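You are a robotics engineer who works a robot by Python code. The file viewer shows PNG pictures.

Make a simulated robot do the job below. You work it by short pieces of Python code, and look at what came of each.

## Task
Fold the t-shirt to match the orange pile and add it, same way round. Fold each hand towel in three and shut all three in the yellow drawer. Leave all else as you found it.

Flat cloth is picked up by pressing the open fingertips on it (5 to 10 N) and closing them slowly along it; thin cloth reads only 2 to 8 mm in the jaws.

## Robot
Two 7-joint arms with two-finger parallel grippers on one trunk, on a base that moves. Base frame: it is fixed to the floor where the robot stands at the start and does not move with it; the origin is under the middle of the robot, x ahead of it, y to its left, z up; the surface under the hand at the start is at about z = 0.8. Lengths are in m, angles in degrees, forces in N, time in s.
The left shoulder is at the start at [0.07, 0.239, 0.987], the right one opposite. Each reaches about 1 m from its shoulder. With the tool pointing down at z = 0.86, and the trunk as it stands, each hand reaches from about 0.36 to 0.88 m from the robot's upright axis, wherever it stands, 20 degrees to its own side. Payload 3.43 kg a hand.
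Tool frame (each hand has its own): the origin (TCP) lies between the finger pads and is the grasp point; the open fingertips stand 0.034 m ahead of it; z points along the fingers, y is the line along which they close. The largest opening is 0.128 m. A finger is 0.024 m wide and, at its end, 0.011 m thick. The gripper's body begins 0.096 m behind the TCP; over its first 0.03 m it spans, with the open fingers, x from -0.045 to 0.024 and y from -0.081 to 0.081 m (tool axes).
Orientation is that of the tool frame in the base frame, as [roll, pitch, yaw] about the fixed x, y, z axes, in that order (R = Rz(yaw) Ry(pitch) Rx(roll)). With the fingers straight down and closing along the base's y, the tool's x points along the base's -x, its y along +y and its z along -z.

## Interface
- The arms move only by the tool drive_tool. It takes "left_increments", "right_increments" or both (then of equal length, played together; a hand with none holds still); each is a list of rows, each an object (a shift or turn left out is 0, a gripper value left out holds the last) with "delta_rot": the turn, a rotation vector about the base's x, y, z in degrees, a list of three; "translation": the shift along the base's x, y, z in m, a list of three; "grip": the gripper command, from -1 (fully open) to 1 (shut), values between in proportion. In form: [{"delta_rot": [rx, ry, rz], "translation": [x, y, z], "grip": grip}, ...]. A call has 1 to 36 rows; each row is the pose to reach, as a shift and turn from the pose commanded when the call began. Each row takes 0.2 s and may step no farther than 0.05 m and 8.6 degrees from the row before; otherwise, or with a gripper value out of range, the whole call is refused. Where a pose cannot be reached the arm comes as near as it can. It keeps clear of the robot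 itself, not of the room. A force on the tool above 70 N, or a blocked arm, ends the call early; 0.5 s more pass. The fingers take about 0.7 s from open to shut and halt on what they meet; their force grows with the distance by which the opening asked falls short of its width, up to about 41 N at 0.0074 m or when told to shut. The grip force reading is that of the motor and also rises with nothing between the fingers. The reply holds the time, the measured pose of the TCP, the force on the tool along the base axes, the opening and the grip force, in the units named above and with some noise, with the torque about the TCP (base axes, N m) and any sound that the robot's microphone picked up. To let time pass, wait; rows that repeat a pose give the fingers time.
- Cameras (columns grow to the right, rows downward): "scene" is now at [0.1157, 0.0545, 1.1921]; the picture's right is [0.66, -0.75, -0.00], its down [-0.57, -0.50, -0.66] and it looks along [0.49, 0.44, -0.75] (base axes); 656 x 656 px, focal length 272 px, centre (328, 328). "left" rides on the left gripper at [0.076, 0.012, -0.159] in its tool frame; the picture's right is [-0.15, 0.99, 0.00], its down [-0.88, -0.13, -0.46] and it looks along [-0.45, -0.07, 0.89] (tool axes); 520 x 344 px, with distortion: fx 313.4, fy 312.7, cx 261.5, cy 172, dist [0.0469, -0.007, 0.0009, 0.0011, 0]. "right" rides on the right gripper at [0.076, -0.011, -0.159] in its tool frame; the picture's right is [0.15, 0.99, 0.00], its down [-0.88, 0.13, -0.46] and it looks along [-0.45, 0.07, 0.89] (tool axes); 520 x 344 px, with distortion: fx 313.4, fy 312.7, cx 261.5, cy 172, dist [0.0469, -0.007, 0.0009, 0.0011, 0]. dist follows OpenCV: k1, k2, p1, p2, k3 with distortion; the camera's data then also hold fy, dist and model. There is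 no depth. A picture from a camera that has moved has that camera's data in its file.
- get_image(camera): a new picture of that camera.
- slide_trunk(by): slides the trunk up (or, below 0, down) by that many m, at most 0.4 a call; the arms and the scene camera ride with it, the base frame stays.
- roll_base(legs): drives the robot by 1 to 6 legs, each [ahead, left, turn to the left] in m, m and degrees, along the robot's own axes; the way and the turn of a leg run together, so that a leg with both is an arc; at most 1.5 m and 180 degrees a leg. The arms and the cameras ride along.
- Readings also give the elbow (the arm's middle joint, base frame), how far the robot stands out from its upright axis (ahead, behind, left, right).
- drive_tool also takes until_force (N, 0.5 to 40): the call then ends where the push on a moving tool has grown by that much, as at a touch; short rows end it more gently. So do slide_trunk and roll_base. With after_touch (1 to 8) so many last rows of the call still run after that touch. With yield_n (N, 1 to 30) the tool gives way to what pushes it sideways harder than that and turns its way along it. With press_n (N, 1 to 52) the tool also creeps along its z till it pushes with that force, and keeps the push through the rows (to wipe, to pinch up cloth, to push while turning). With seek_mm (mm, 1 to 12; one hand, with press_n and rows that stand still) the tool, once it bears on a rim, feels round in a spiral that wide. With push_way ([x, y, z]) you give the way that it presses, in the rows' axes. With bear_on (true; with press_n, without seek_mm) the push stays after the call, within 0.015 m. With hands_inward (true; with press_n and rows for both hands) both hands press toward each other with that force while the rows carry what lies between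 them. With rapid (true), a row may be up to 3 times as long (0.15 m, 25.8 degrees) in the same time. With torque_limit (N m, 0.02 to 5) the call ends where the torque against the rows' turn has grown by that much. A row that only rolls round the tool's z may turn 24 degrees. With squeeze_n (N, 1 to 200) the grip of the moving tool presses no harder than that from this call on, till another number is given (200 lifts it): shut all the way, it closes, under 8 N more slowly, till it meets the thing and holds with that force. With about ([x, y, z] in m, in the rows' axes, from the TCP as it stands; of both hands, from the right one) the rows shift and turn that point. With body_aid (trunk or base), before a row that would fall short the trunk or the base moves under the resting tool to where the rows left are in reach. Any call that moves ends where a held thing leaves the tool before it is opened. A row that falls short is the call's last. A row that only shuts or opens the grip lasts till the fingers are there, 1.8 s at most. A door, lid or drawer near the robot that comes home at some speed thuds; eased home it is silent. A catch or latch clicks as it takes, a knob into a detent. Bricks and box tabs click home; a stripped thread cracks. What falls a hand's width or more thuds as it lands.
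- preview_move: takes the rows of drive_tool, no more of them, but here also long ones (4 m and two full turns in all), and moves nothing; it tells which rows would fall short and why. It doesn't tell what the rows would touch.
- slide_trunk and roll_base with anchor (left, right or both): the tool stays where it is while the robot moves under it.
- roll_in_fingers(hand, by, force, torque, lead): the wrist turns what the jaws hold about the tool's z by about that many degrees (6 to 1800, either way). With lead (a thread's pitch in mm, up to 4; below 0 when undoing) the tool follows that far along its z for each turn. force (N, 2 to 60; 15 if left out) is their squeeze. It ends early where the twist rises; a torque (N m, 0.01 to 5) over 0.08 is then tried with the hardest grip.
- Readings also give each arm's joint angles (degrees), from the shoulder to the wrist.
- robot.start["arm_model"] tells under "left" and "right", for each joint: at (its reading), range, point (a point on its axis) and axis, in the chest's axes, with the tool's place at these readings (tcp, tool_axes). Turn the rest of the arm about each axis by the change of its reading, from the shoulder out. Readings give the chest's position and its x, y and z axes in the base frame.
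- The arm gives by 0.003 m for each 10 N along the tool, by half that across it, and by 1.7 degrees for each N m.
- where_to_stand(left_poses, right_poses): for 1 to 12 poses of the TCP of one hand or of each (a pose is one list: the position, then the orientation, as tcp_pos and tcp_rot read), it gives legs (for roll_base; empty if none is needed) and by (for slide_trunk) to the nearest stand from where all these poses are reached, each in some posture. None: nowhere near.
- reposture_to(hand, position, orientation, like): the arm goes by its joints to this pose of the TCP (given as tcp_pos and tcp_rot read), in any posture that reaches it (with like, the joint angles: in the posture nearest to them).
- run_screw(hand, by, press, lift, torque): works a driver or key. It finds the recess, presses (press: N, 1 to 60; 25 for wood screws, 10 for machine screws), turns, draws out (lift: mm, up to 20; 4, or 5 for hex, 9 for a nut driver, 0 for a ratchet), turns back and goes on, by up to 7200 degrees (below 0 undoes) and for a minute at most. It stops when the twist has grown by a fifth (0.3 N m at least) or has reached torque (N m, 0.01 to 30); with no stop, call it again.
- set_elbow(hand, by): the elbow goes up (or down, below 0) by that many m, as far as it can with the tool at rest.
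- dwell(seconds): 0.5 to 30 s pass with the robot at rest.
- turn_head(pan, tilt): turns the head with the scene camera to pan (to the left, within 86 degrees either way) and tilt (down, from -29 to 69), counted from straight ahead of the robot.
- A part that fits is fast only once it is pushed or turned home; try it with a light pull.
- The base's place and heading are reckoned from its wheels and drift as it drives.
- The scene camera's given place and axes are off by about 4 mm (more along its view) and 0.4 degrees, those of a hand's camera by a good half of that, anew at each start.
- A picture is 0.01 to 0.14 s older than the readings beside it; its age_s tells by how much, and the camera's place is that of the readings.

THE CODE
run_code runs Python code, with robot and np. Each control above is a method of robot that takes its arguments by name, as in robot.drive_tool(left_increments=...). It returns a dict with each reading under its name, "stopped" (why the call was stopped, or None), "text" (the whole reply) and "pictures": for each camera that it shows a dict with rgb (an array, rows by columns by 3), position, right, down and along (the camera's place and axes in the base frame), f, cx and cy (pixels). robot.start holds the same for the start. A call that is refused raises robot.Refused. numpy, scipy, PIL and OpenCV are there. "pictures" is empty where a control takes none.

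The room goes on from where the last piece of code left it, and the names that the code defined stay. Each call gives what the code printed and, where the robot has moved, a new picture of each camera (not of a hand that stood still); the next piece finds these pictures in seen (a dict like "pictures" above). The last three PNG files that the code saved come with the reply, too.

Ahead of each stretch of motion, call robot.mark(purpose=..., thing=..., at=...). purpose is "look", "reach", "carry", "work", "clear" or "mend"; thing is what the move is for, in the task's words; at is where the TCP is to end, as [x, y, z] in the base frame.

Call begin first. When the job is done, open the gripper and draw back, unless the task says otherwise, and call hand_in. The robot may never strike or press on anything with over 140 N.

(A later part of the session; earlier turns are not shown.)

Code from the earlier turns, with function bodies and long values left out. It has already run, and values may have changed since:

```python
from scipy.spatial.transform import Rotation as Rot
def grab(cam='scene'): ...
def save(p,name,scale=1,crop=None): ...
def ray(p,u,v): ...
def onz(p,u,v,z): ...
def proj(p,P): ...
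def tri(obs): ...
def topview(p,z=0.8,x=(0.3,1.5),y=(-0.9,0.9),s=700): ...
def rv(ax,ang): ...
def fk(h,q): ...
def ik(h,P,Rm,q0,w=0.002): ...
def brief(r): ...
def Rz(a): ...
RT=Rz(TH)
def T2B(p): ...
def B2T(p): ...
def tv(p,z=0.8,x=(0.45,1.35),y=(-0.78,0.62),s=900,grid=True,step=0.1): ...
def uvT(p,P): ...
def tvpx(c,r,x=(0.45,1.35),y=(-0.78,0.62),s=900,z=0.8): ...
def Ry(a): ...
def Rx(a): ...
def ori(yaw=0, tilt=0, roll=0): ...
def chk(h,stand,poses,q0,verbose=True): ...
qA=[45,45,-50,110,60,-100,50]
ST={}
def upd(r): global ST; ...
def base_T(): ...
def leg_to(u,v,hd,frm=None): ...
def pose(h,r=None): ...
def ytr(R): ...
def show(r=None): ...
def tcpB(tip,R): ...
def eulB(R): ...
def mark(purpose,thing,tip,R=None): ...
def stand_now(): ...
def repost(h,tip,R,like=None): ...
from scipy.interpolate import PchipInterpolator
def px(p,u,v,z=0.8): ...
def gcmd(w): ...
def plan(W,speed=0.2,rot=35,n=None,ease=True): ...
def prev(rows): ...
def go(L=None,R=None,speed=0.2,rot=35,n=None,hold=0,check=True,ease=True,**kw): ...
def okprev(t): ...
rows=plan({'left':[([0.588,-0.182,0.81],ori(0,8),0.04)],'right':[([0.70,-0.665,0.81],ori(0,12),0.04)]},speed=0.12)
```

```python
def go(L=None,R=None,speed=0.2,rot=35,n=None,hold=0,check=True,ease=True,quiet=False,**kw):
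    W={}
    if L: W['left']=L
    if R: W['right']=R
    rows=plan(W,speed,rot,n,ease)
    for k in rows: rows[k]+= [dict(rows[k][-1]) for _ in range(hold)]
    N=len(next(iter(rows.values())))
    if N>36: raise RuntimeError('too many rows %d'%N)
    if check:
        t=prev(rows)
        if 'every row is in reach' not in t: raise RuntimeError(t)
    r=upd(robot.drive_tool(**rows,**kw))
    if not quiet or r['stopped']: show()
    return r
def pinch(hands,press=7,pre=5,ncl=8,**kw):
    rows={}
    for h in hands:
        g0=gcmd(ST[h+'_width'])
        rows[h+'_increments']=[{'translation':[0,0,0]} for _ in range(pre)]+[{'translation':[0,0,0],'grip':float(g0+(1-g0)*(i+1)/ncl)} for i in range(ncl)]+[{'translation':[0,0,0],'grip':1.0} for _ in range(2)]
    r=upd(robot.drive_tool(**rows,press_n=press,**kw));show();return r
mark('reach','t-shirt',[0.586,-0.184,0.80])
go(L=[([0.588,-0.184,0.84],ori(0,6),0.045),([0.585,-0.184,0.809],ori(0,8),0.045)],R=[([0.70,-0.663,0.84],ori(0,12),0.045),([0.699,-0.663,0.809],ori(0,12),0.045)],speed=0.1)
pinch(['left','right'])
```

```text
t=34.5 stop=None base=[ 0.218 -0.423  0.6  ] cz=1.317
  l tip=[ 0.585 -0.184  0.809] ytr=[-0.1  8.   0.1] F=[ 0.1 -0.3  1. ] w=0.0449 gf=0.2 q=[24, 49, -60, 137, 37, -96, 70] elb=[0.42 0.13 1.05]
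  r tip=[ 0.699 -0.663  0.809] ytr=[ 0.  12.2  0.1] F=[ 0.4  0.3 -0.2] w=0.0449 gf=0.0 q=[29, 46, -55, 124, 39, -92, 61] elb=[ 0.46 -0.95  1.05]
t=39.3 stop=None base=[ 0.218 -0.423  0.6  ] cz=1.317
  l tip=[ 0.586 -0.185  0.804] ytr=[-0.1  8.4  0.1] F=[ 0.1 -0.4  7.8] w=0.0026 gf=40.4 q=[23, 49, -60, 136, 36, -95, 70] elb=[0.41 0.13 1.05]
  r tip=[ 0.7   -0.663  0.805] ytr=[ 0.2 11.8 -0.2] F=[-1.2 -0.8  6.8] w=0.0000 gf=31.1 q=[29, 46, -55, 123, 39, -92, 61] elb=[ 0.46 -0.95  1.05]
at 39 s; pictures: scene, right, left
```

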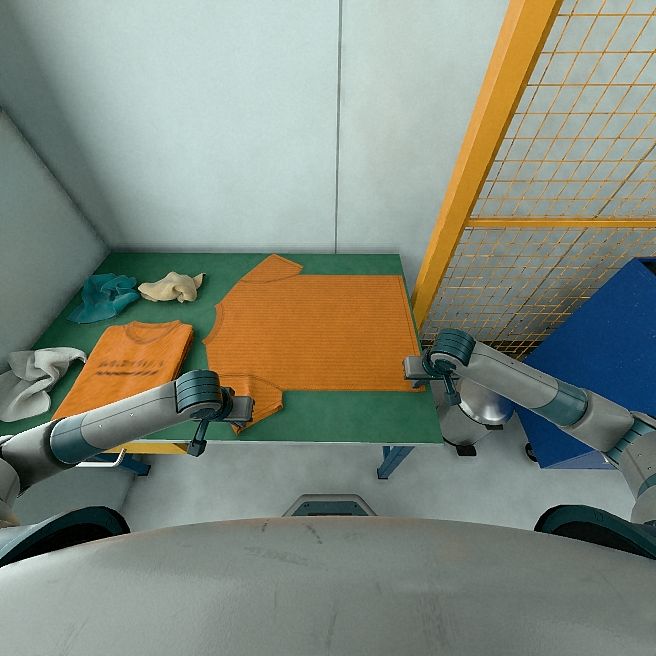

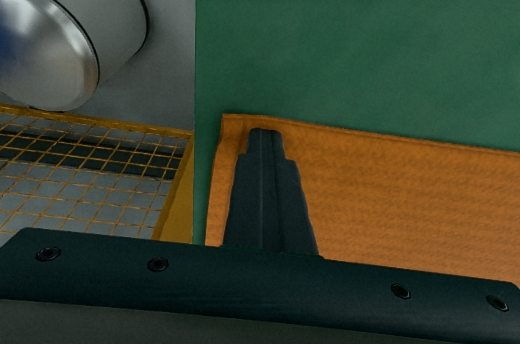

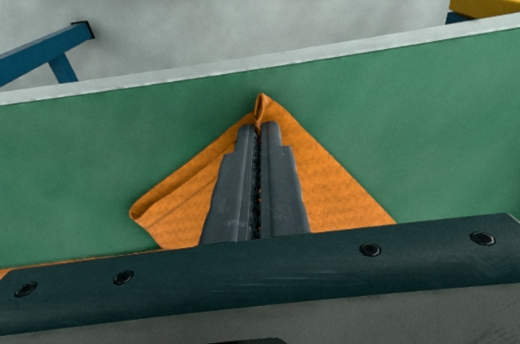

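```python
save(seen['right'],'a.png',4,(150,60,400,260));save(seen['left'],'b.png',4,(110,60,420,260))
print(px(seen['right'],221,114,0.802),px(seen['right'],500,150,0.802),px(seen['right'],206,245,0.802))
```

```text
[ 0.684  -0.6916  0.802 ] [ 0.6813 -0.5096  0.802 ] [ 0.8176 -0.6961  0.802 ]
at 39 s; pictures: a.png, b.png
```

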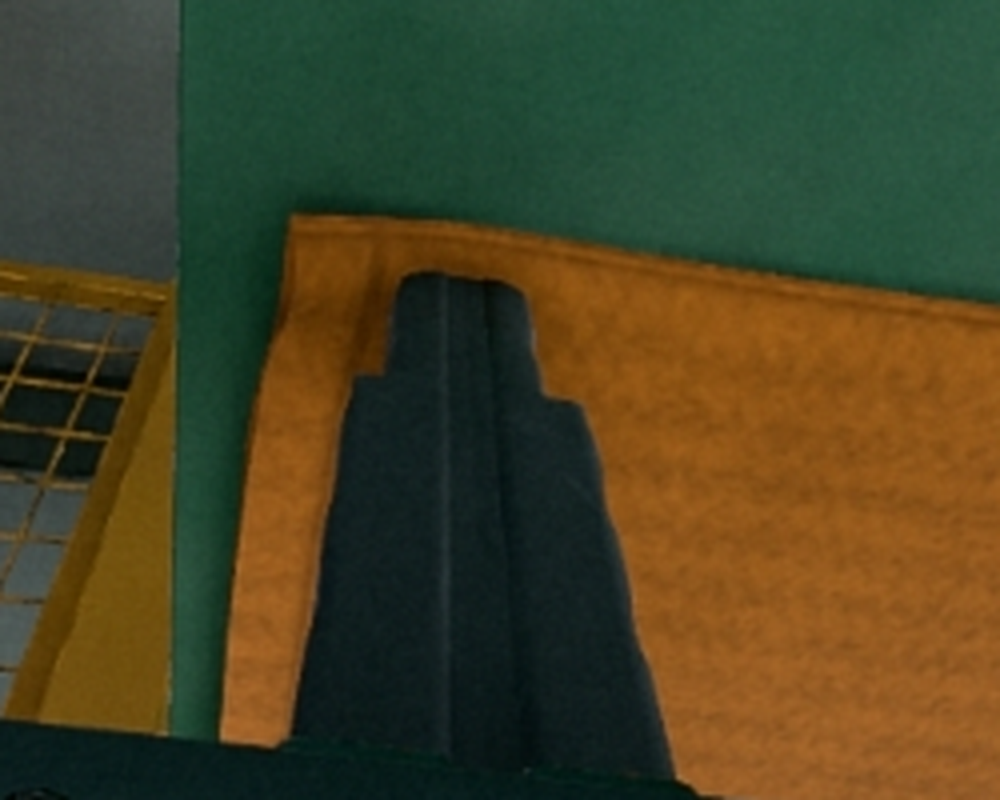

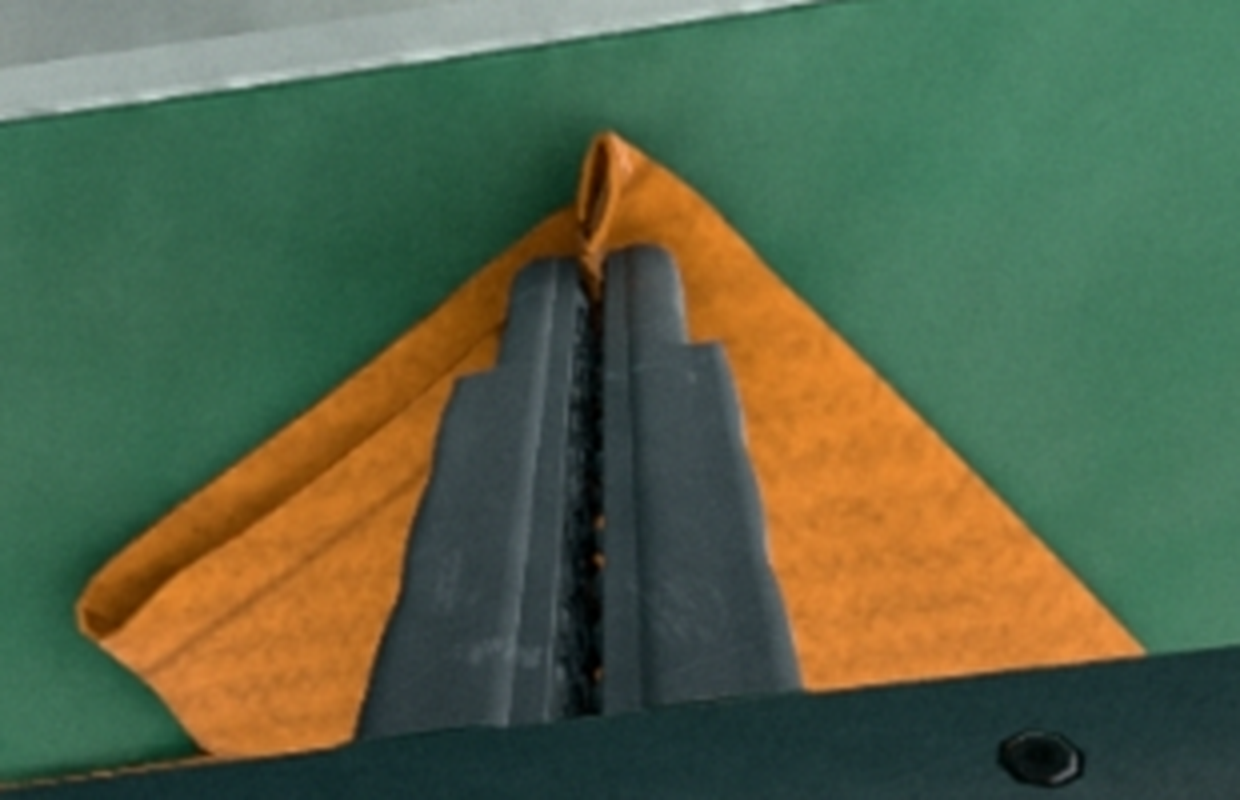

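```python
mark('mend','t-shirt',[0.703,-0.652,0.80])
go(R=[([0.701,-0.66,0.822],ori(0,7),0.01),([0.703,-0.652,0.82],ori(0,0),0.064),([0.703,-0.652,0.808],ori(0,0),0.064)],speed=0.04,rot=20)
pinch(['right'],press=9,pre=4,ncl=12)
```

```text
t=41.2 stop=None base=[ 0.218 -0.423  0.6  ] cz=1.317
  l tip=[ 0.586 -0.185  0.804] ytr=[-0.1  8.3  0.1] F=[-0.4 -0.2  7.7] w=0.0026 gf=40.8 q=[23, 49, -60, 136, 36, -96, 70] elb=[0.41 0.13 1.05]
  r tip=[ 0.703 -0.653  0.805] ytr=[-0.2  0.4  0. ] F=[ 0.  -0.3  0.9] w=0.0641 gf=0.1 q=[34, 41, -54, 115, 51, -98, 58] elb=[ 0.5  -0.92  1.05]
t=47.4 stop=None base=[ 0.218 -0.423  0.6  ] cz=1.317
  l tip=[ 0.586 -0.185  0.804] ytr=[-0.1  8.4  0.1] F=[-0.  -0.2  7.6] w=0.0026 gf=41.5 q=[23, 49, -60, 136, 36, -96, 70] elb=[0.41 0.13 1.05]
  r tip=[ 0.704 -0.654  0.803] ytr=[-0.3  0.4 -0.2] F=[ 0.6 -3.4  9.3] w=0.0023 gf=41.3 q=[34, 41, -54, 114, 51, -98, 57] elb=[ 0.5  -0.92  1.04]
at 48 s; pictures: scene, right
```

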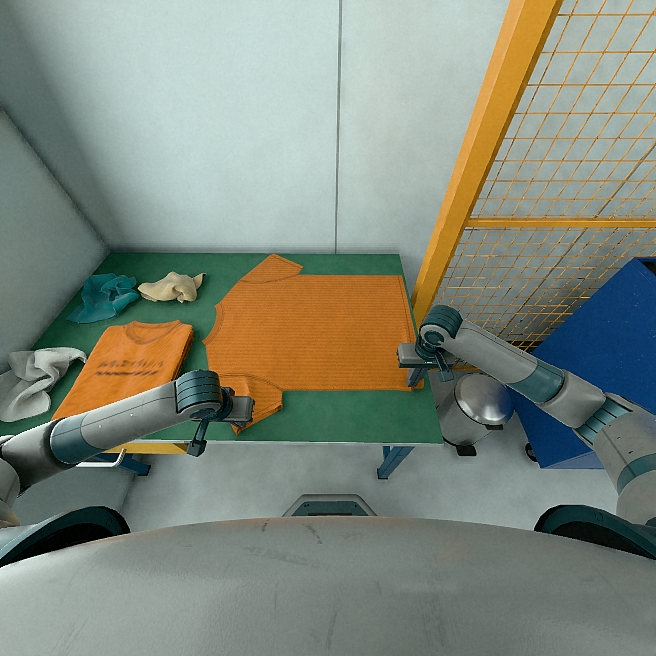

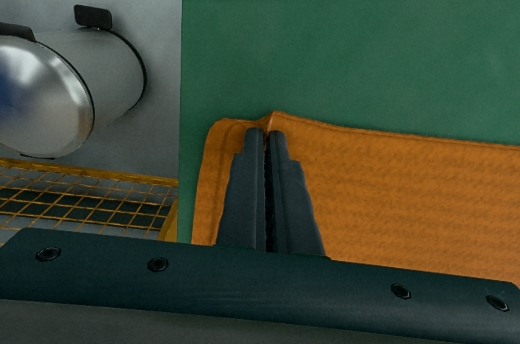

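```python
_pose_meas=pose
def pose(h,r=None,cmd=False):
    t,R=_pose_meas(h,r)
    if cmd:
        F=np.array((r or ST)[h+'_wrist_force'])@RT
        if np.linalg.norm(F)>3.0:
            z=R[:,2];Fa=(F@z)*z;t=t-Fa*0.0003-(F-Fa)*0.00015
    return t,R
import inspect
def plan(W,speed=0.2,rot=35,n=None,ease=True):
    from scipy.spatial.transform import Slerp
    hs=list(W);K=len(W[hs[0]]);D={}
    for h in hs:
        t0,R0=pose(h,cmd=True);tips=[t0];Rs=[R0];ws=[None]
        for wp in W[h]:
            tips.append(tips[-1] if wp[0] is None else np.array(wp[0],float));Rs.append(Rs[-1] if wp[1] is None else wp[1]);ws.append(wp[2] if len(wp)>2 else None)
        D[h]=(np.array(tips),Rs,ws)
    dur=np.zeros(K);sp=np.broadcast_to(speed,(K,))
    for h in hs:
        tips,Rs,ws=D[h]
        for i in range(K):
            dur[i]=max(dur[i],np.linalg.norm(tips[i+1]-tips[i])/sp[i],np.degrees(Rot.from_matrix(Rs[i+1]@Rs[i].T).magnitude())/rot,0.1 if ws[i+1] is None else 0.4)
    tk=np.r_[0,np.cumsum(dur)];N=n or max(2,int(np.ceil(tk[-1]/0.2*(1.15 if ease else 1))))
    while True:
        s=np.arange(1,N+1)/N
        if ease: s=s-0.3*np.sin(2*np.pi*s)/(2*np.pi)
        ts=np.clip(s*tk[-1],0,tk[-1]);out={};ok=True
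        for h in hs:
            tips,Rs,ws=D[h];P=PchipInterpolator(tk,tips)(ts)
            RR=Slerp(tk,Rot.from_matrix(np.array(Rs)))(ts).as_matrix()
            p0=tcpB(tips[0],Rs[0]);RB0=RT@Rs[0];rows=[];pp=p0;pR=RB0;wk=[ST[h+'_width']]
            for w in ws[1:]: wk.append(wk[-1] if w is None else w)
            first=next((i for i,w in enumerate(ws) if w is not None),None)
            for j in range(N):
                p=tcpB(P[j],RR[j]);RB=RT@RR[j]
                if np.linalg.norm(p-pp)>0.049 or np.degrees(Rot.from_matrix(RB@pR.T).magnitude())>8.4: ok=False
                row={'translation':[float(a) for a in p-p0],'delta_rot':[float(a) for a in Rot.from_matrix(RB@RB0.T).as_rotvec(degrees=True)]}
                if first is not None and ts[j]>tk[first-1]: row['grip']=gcmd(np.interp(ts[j],tk,wk))
                rows.append(row);pp=p;pR=RB
            out[h+'_increments']=rows
        if ok: return out
        N+=1
mark('work','t-shirt',[0.972,-0.185,0.825])
go(L=[([0.64,-0.185,0.895],ori(0,5)),([0.78,-0.185,0.95],ori(0,0)),([0.915,-0.185,0.895],ori(0,-5)),([0.972,-0.185,0.825],ori(0,-8))],
   R=[([0.728,-0.654,0.845],ori(0,-3)),([0.785,-0.654,0.872],ori(0,-12)),([0.84,-0.654,0.85],ori(0,-22)),([0.862,-0.654,0.822],ori(0,-28))],speed=0.14)
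save(tv(grab()),'a.png')
```

```text
t=53.2 stop=None base=[ 0.218 -0.423  0.6  ] cz=1.318
  l tip=[ 0.974 -0.184  0.824] ytr=[ 0.2 -8.2  0.3] F=[-0.7 -0.5  0.5] w=0.0026 gf=41.3 q=[68, 11, -68, 29, 67, -87, 16] elb=[ 0.68 -0.13  1.17]
  r tip=[ 0.862 -0.654  0.822] ytr=[ -0.1 -28.   -0. ] F=[ 0.6 -1.9  1.5] w=0.0023 gf=41.1 q=[64, 18, -70, 42, 76, -104, 24] elb=[ 0.67 -0.76  1.14]
at 53 s; pictures: scene, right, left, a.png
```

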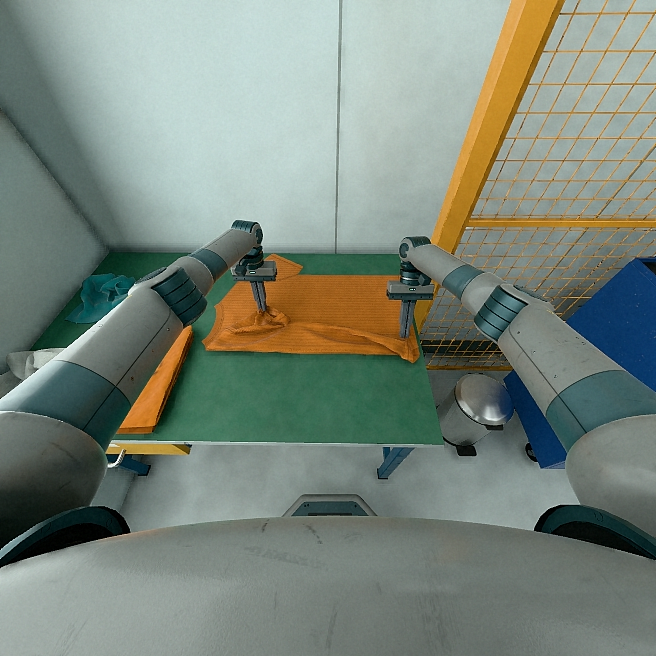

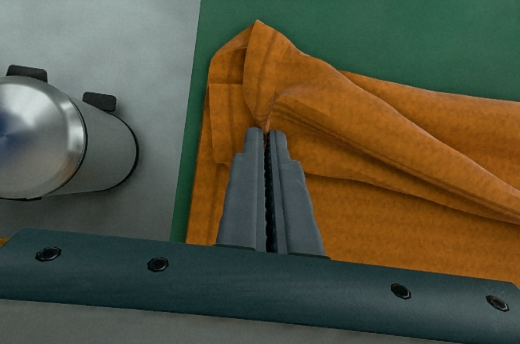

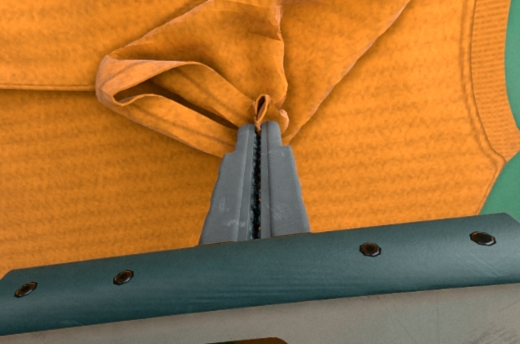

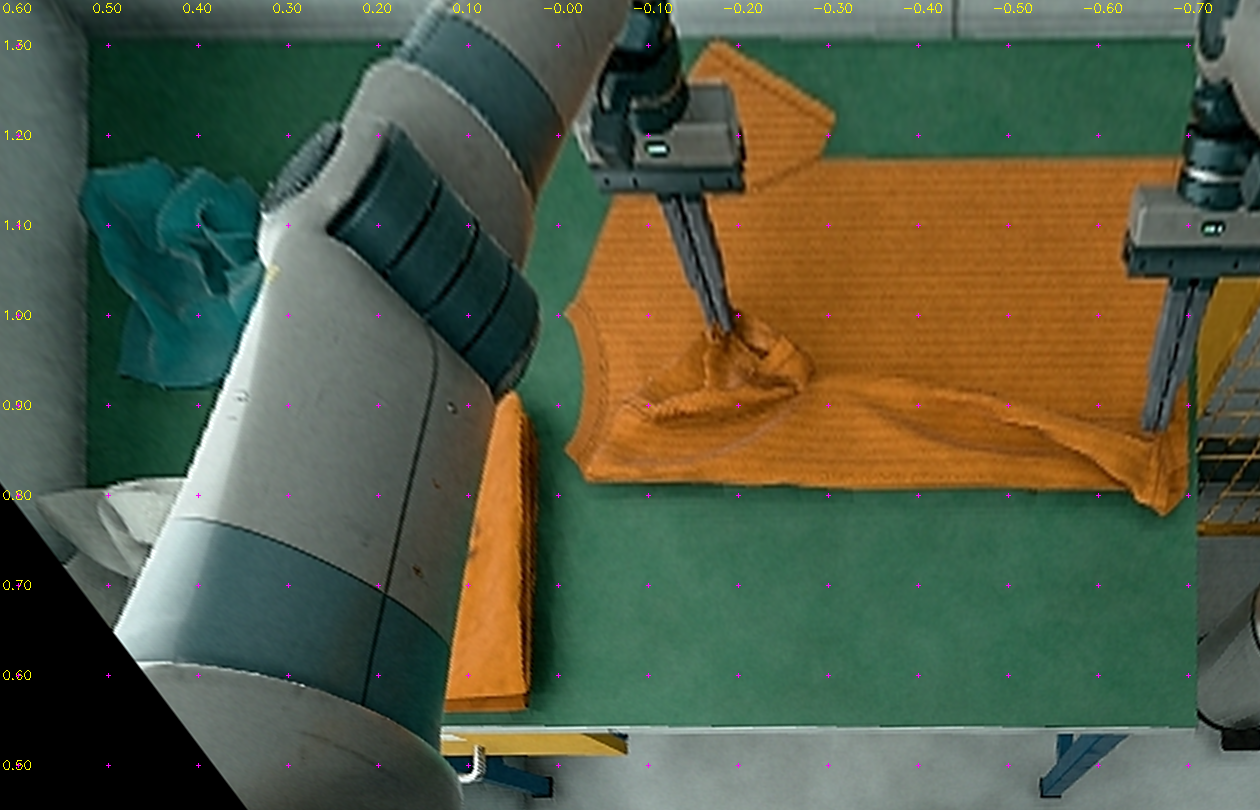

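```python
mark('clear','t-shirt',[0.97,-0.185,0.90])
go(L=[([0.974,-0.184,0.822],None,0.045),([0.985,-0.184,0.85],ori(0,-3)),([0.985,-0.184,0.93],ori(0,5))],
   R=[([0.864,-0.654,0.822],None,0.045),([0.885,-0.654,0.845],ori(0,-22)),([0.89,-0.654,0.93],ori(0,-5))],speed=0.1)
save(tv(grab()),'a.png')
```

```text
t=55.8 stop=None base=[ 0.218 -0.423  0.6  ] cz=1.317
  l tip=[ 0.983 -0.183  0.93 ] ytr=[ 0.1  4.9 -0.1] F=[-0.2 -0.5 -0.1] w=0.0447 gf=0.0 q=[69, 26, -65, 66, 63, -91, 34] elb=[ 0.66 -0.02  1.18]
  r tip=[ 0.89  -0.654  0.93 ] ytr=[ 0.1 -5.1  0.1] F=[ 0.3 -1.1 -0.1] w=0.0452 gf=0.1 q=[66, 33, -66, 81, 72, -100, 44] elb=[ 0.64 -0.86  1.18]
at 56 s; pictures: scene, right, left, a.png
```

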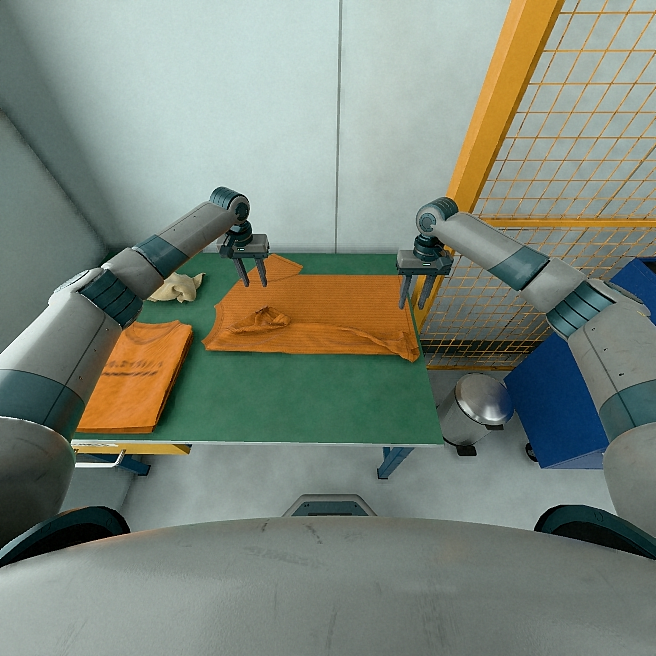

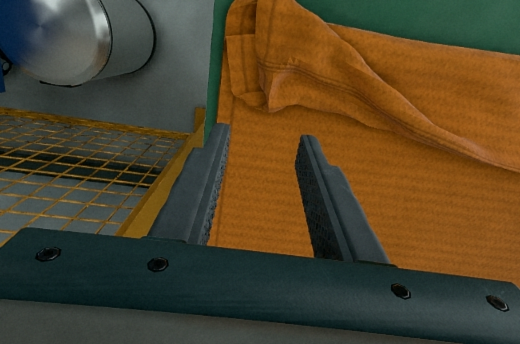

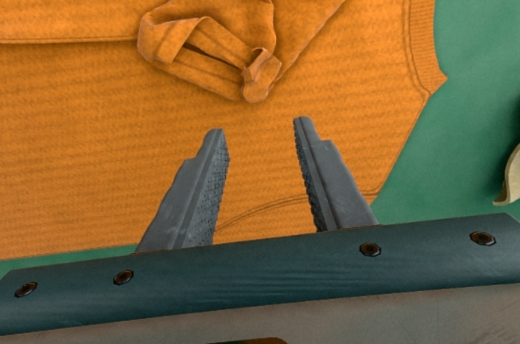

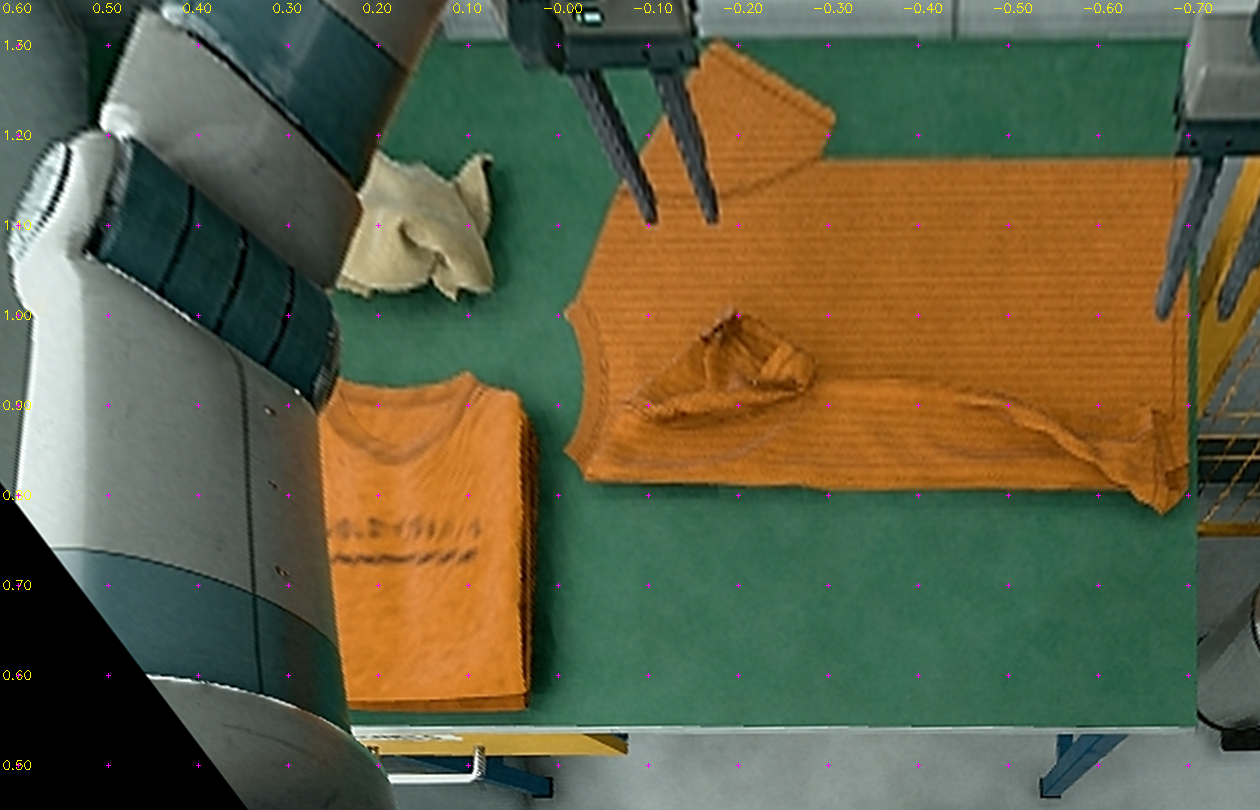

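```python
Ra=seen['right'];La=seen['left'];Sa=grab()
save(tv(Ra,z=0.81,x=(0.74,0.98),y=(-0.74,-0.44),s=4000,step=0.02),'a.png')
save(tv(La,z=0.81,x=(0.84,1.08),y=(-0.34,-0.04),s=4000,step=0.02),'b.png')
save(Sa,'c.png',6,(195,290,435,375))
```

```text
at 56 s; pictures: a.png, b.png, c.png
```

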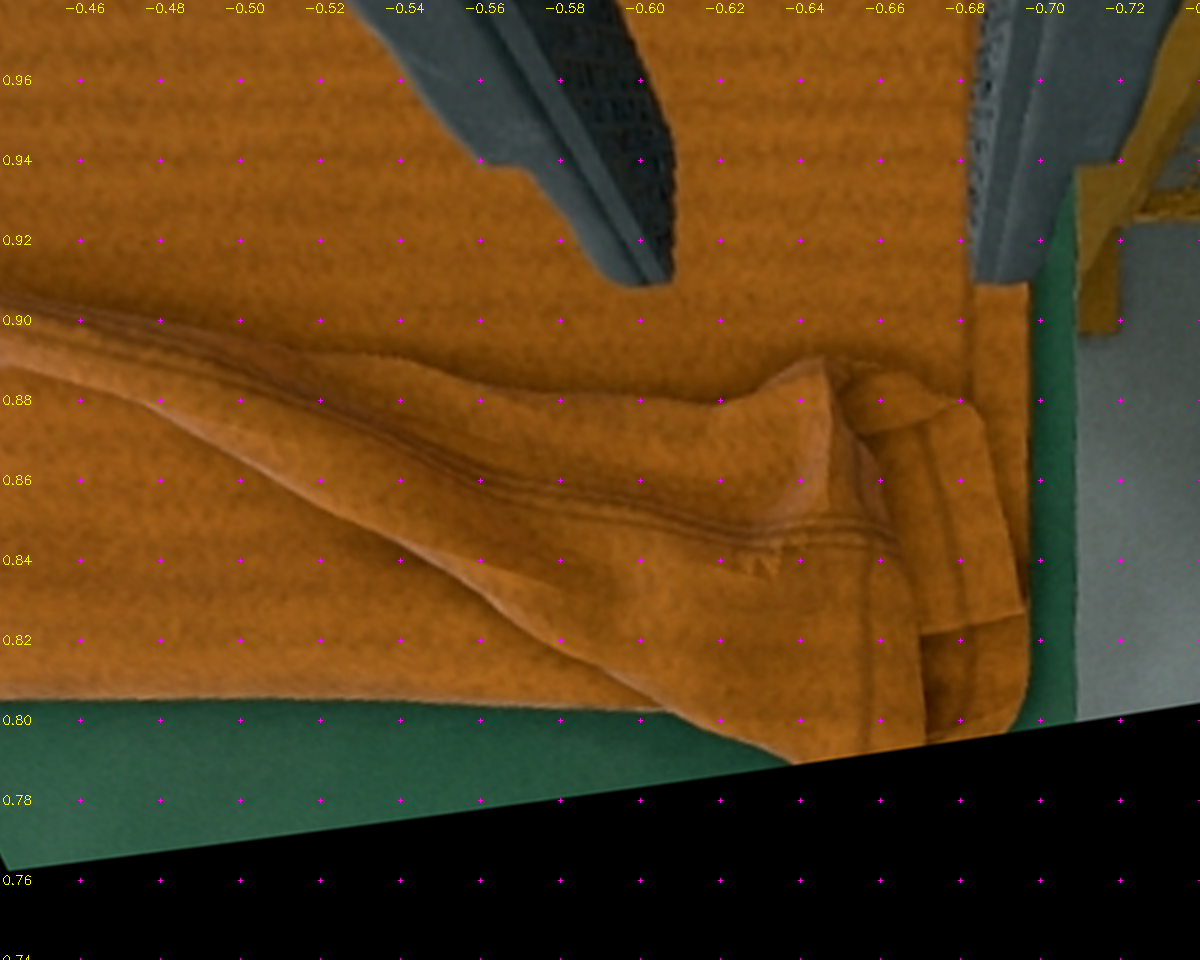

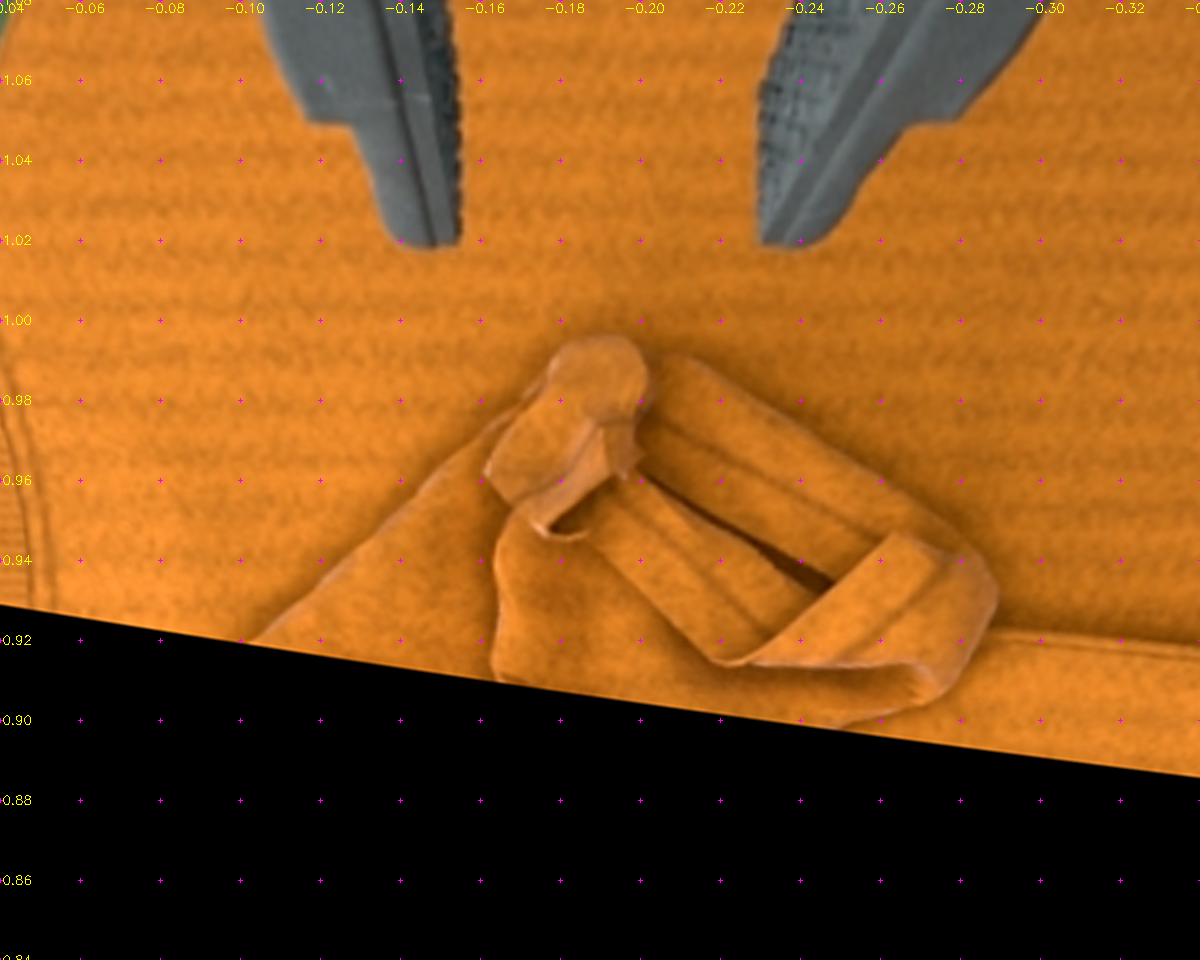

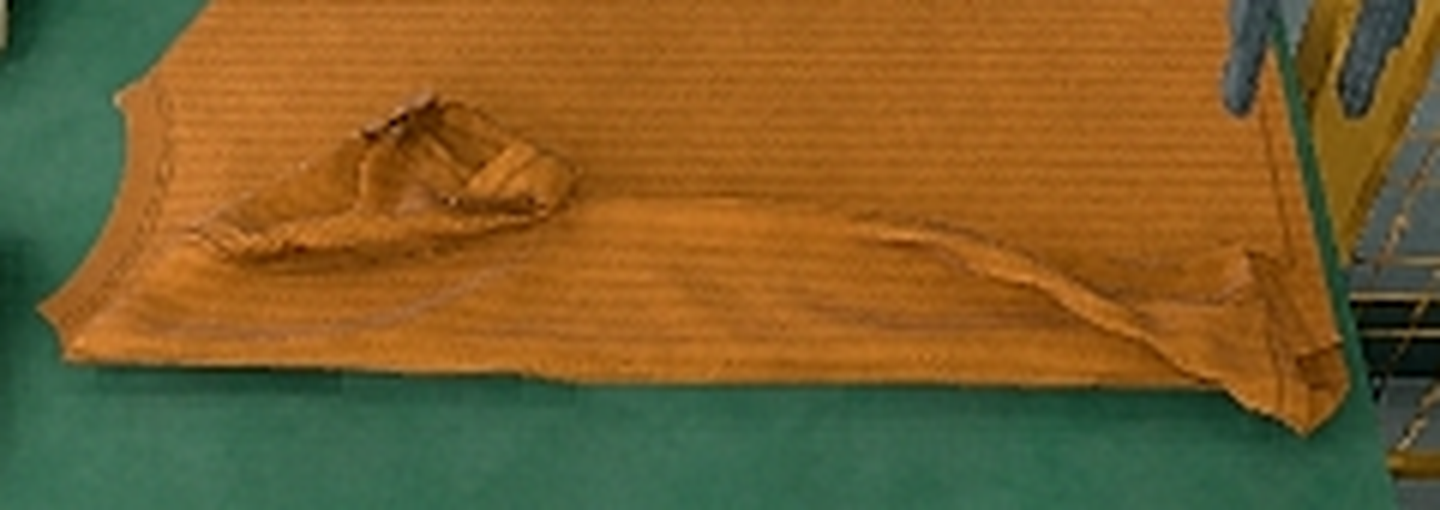

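```python
mark('mend','t-shirt',[0.955,-0.183,0.815])
go(L=[([0.95,-0.183,0.87],ori(0,16),0.045),([0.953,-0.183,0.82],ori(0,20),0.045)],
   R=[([0.85,-0.632,0.87],ori(0,0),0.048),([0.847,-0.632,0.82],ori(0,0),0.048)],speed=0.11)
pinch(['left','right'],press=4,pre=5,ncl=8)
```

```text
t=58.3 stop=None base=[ 0.218 -0.423  0.6  ] cz=1.317
  l tip=[ 0.953 -0.183  0.82 ] ytr=[-0.1 20.   0. ] F=[-0.4 -0.3  1.2] w=0.0447 gf=0.0 q=[54, 33, -68, 83, 46, -73, 46] elb=[0.59 0.03 1.11]
  r tip=[ 0.847 -0.632  0.82 ] ytr=[-0.  0.  0.] F=[ 0.2 -0.3  0.4] w=0.0481 gf=0.1 q=[55, 34, -69, 88, 62, -89, 50] elb=[ 0.6  -0.87  1.11]
t=63.6 stop=None base=[ 0.218 -0.423  0.6  ] cz=1.317
  l tip=[ 0.956 -0.183  0.811] ytr=[-0.1 19.9  0. ] F=[-1.2 -0.3  2.8] w=0.0038 gf=41.1 q=[54, 32, -68, 81, 46, -72, 46] elb=[0.59 0.02 1.1 ]
  r tip=[ 0.848 -0.631  0.806] ytr=[0.  0.3 0.3] F=[0.5 0.4 3.4] w=0.0029 gf=40.7 q=[54, 34, -69, 87, 61, -87, 49] elb=[ 0.6  -0.87  1.11]
at 64 s; pictures: scene, right, left
```

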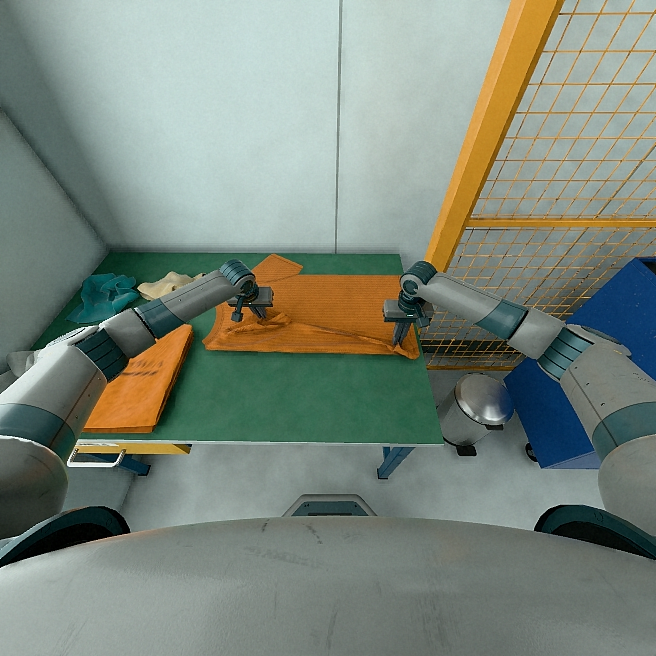

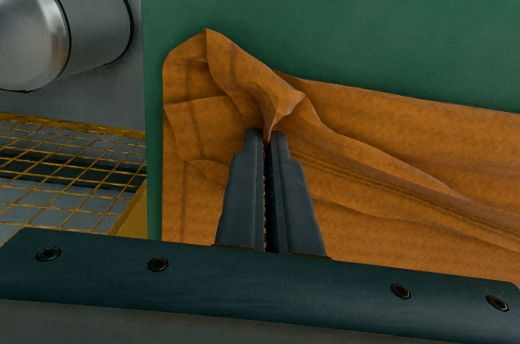

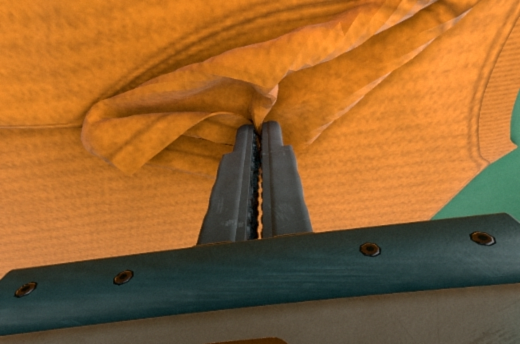

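```python
mark('mend','t-shirt',[1.018,-0.183,0.82])
go(L=[([0.975,-0.183,0.845],ori(0,12)),([1.015,-0.183,0.822],ori(0,3))],
   R=[([0.868,-0.645,0.84],ori(0,-5)),([0.906,-0.662,0.818],ori(0,-12))],speed=0.07)
save(tv(grab(),x=(0.7,1.35),y=(-0.78,0.1),s=1400),'a.png')
```

```text
t=66.8 stop=None base=[ 0.218 -0.423  0.6  ] cz=1.316
  l tip=[ 1.015 -0.184  0.821] ytr=[0.2 3.1 0. ] F=[-0.1 -0.9  0. ] w=0.0038 gf=41.0 q=[66, 15, -66, 38, 61, -79, 20] elb=[ 0.67 -0.1   1.16]
  r tip=[ 0.906 -0.662  0.817] ytr=[  0.2 -12.4  -0. ] F=[-0.2  0.   0.8] w=0.0029 gf=41.0 q=[62, 24, -68, 56, 70, -94, 29] elb=[ 0.65 -0.8   1.14]
at 67 s; pictures: scene, right, left, a.png
```

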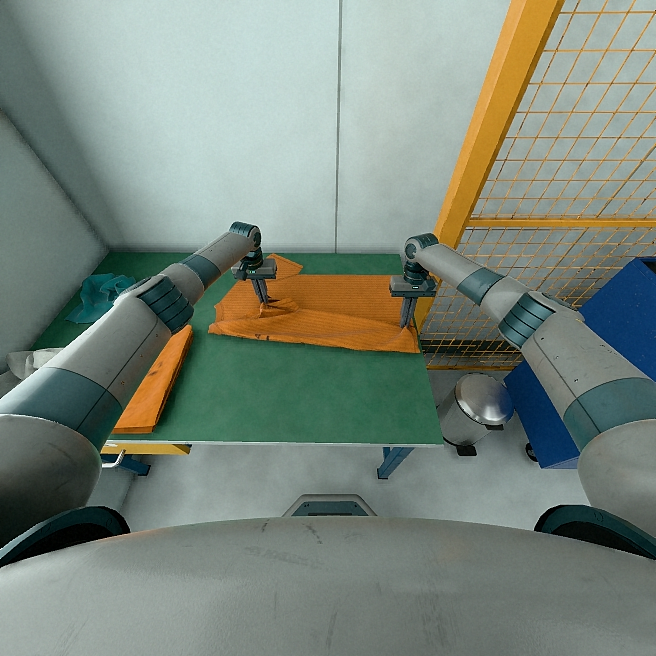

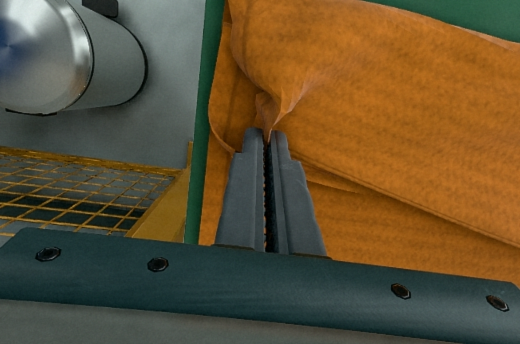

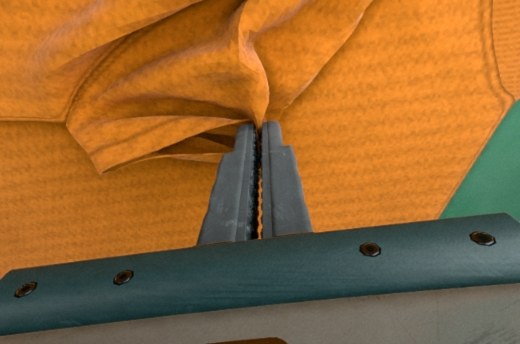

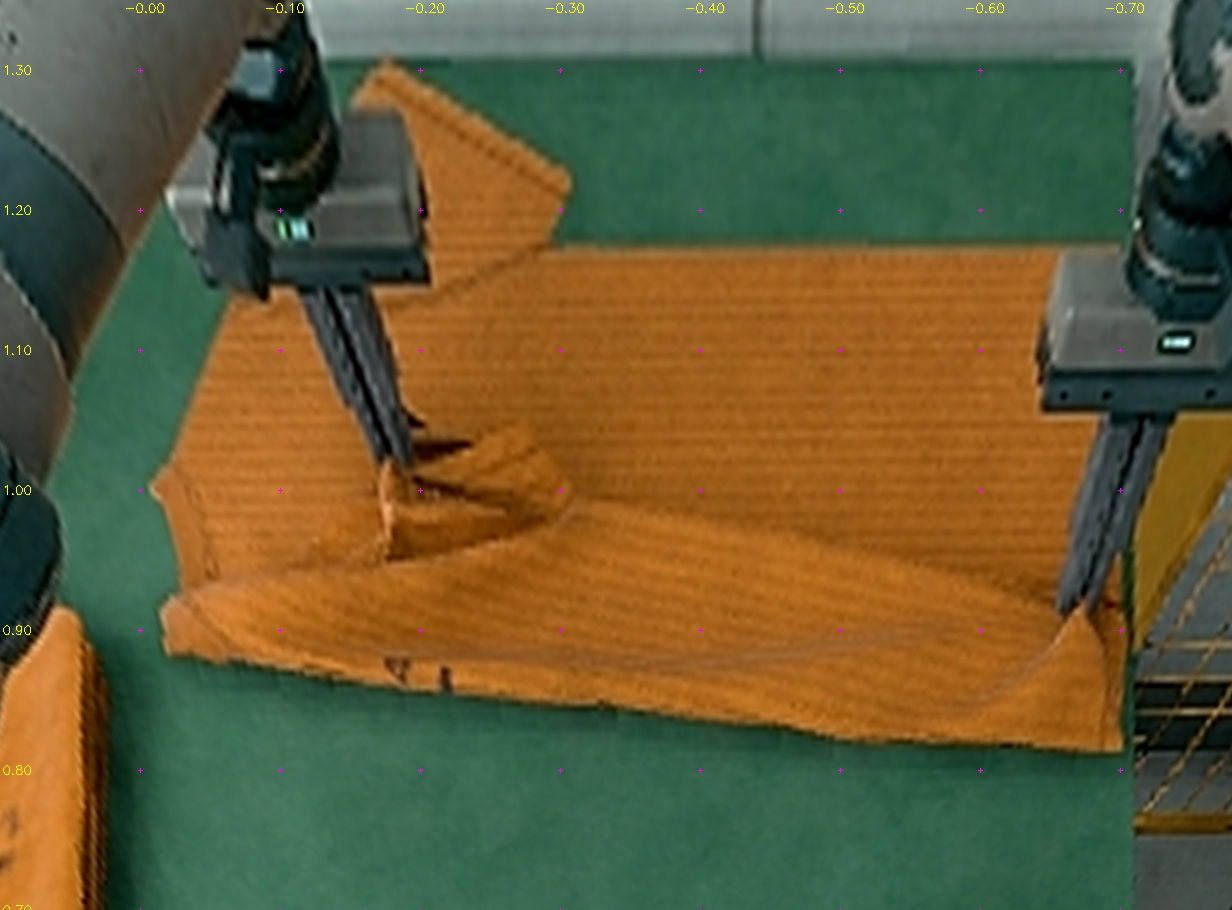

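```python
mark('mend','t-shirt',[1.03,-0.19,0.90])
go(L=[([1.012,-0.184,0.821],None,0.05),([1.03,-0.19,0.91],ori(0,15))],speed=0.1)
La=grab('left');Sa=grab()
save(tv(La,z=0.815,x=(0.90,1.14),y=(-0.34,-0.04),s=4000,step=0.02),'b.png')
save(Sa,'c.png',8,(200,270,350,360))
```

```text
t=69.3 stop=None base=[ 0.218 -0.423  0.6  ] cz=1.317
  l tip=[ 1.03 -0.19  0.91] ytr=[-0.2 14.8  0. ] F=[-0.4  0.1  0.1] w=0.0499 gf=0.1 q=[67, 24, -66, 64, 57, -80, 34] elb=[ 0.66 -0.03  1.17]
  r tip=[ 0.906 -0.662  0.817] ytr=[  0.2 -12.4  -0.1] F=[-0.  -0.6  0.9] w=0.0029 gf=40.9 q=[62, 24, -68, 56, 70, -94, 29] elb=[ 0.65 -0.8   1.14]
at 69 s; pictures: scene, left, b.png, c.png
```

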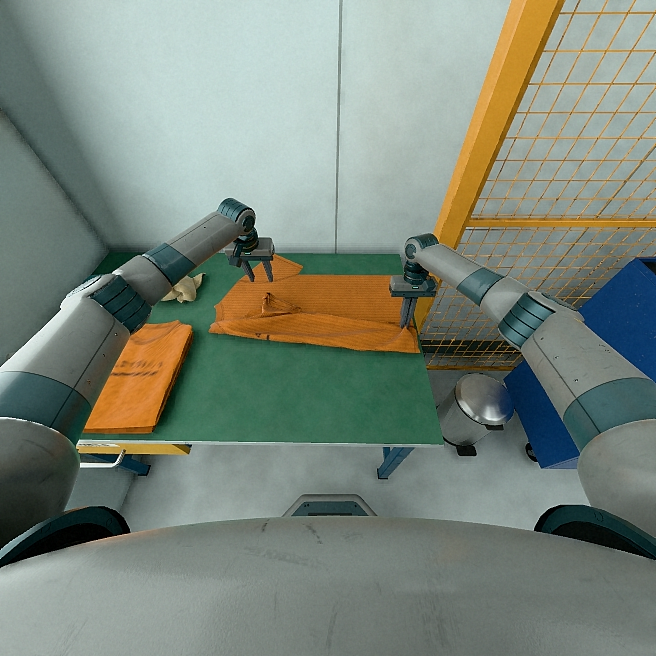

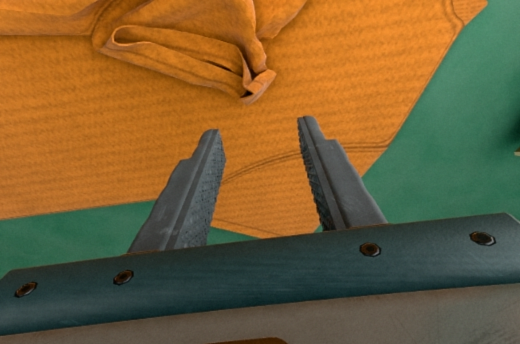

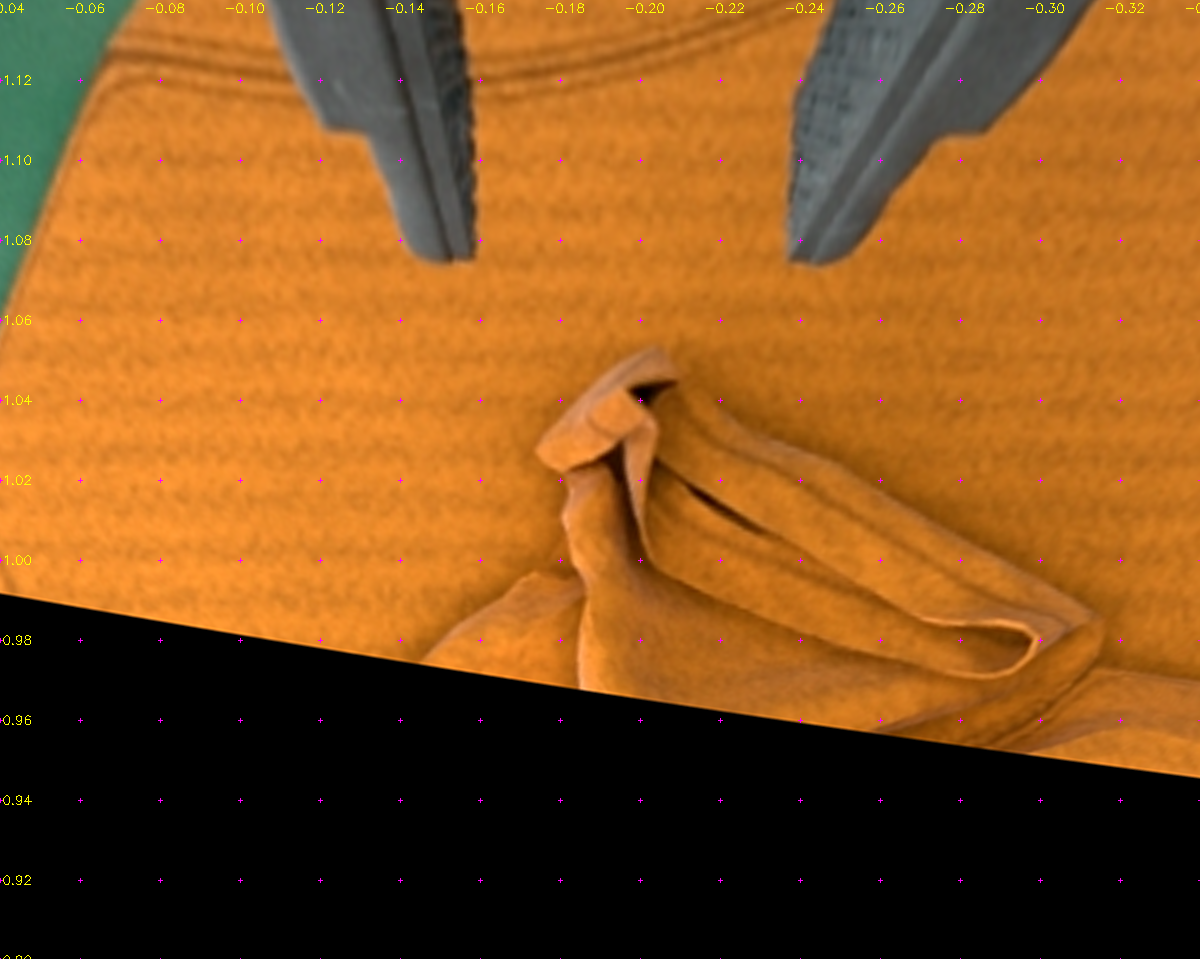

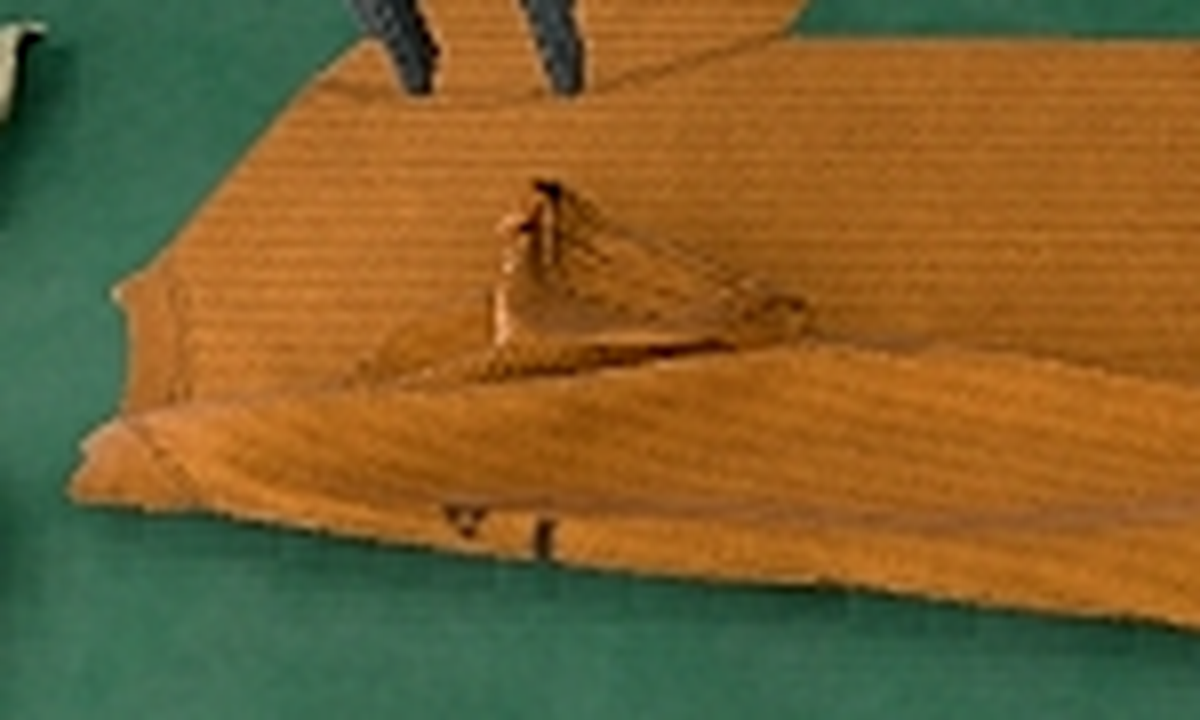

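```python
def triT(obs):
    X,e=tri(obs);return np.round(B2T(X),4),e
print(triT([(Sa,200+545/8-.5,270+185/8-.5),(La,*uvT(La,[1.05,-0.205,0.815]))]))
print(triT([(Sa,200+505/8-.5,270+222/8-.5),(La,*uvT(La,[1.025,-0.176,0.815]))]))
print(triT([(Sa,200+805/8-.5,270+305/8-.5),(La,*uvT(La,[0.983,-0.314,0.815]))]))
print(B2T(La['position']))
save(La,'a.png',5,(90,0,320,130))
```

```text
(array([ 1.0368, -0.2014,  0.8356]), [array([ 0.5, -0.5]), array([ 1.5, -2.3])])
(array([ 1.0246, -0.1785,  0.82  ]), [array([-0.7,  0.4]), array([-2.6,  2.5])])
(array([ 0.9844, -0.316 ,  0.8128]), [array([-0.1,  0.2]), array([-0.5,  1.1])])
[ 0.9067 -0.1791  1.077 ]
at 69 s; pictures: a.png
```

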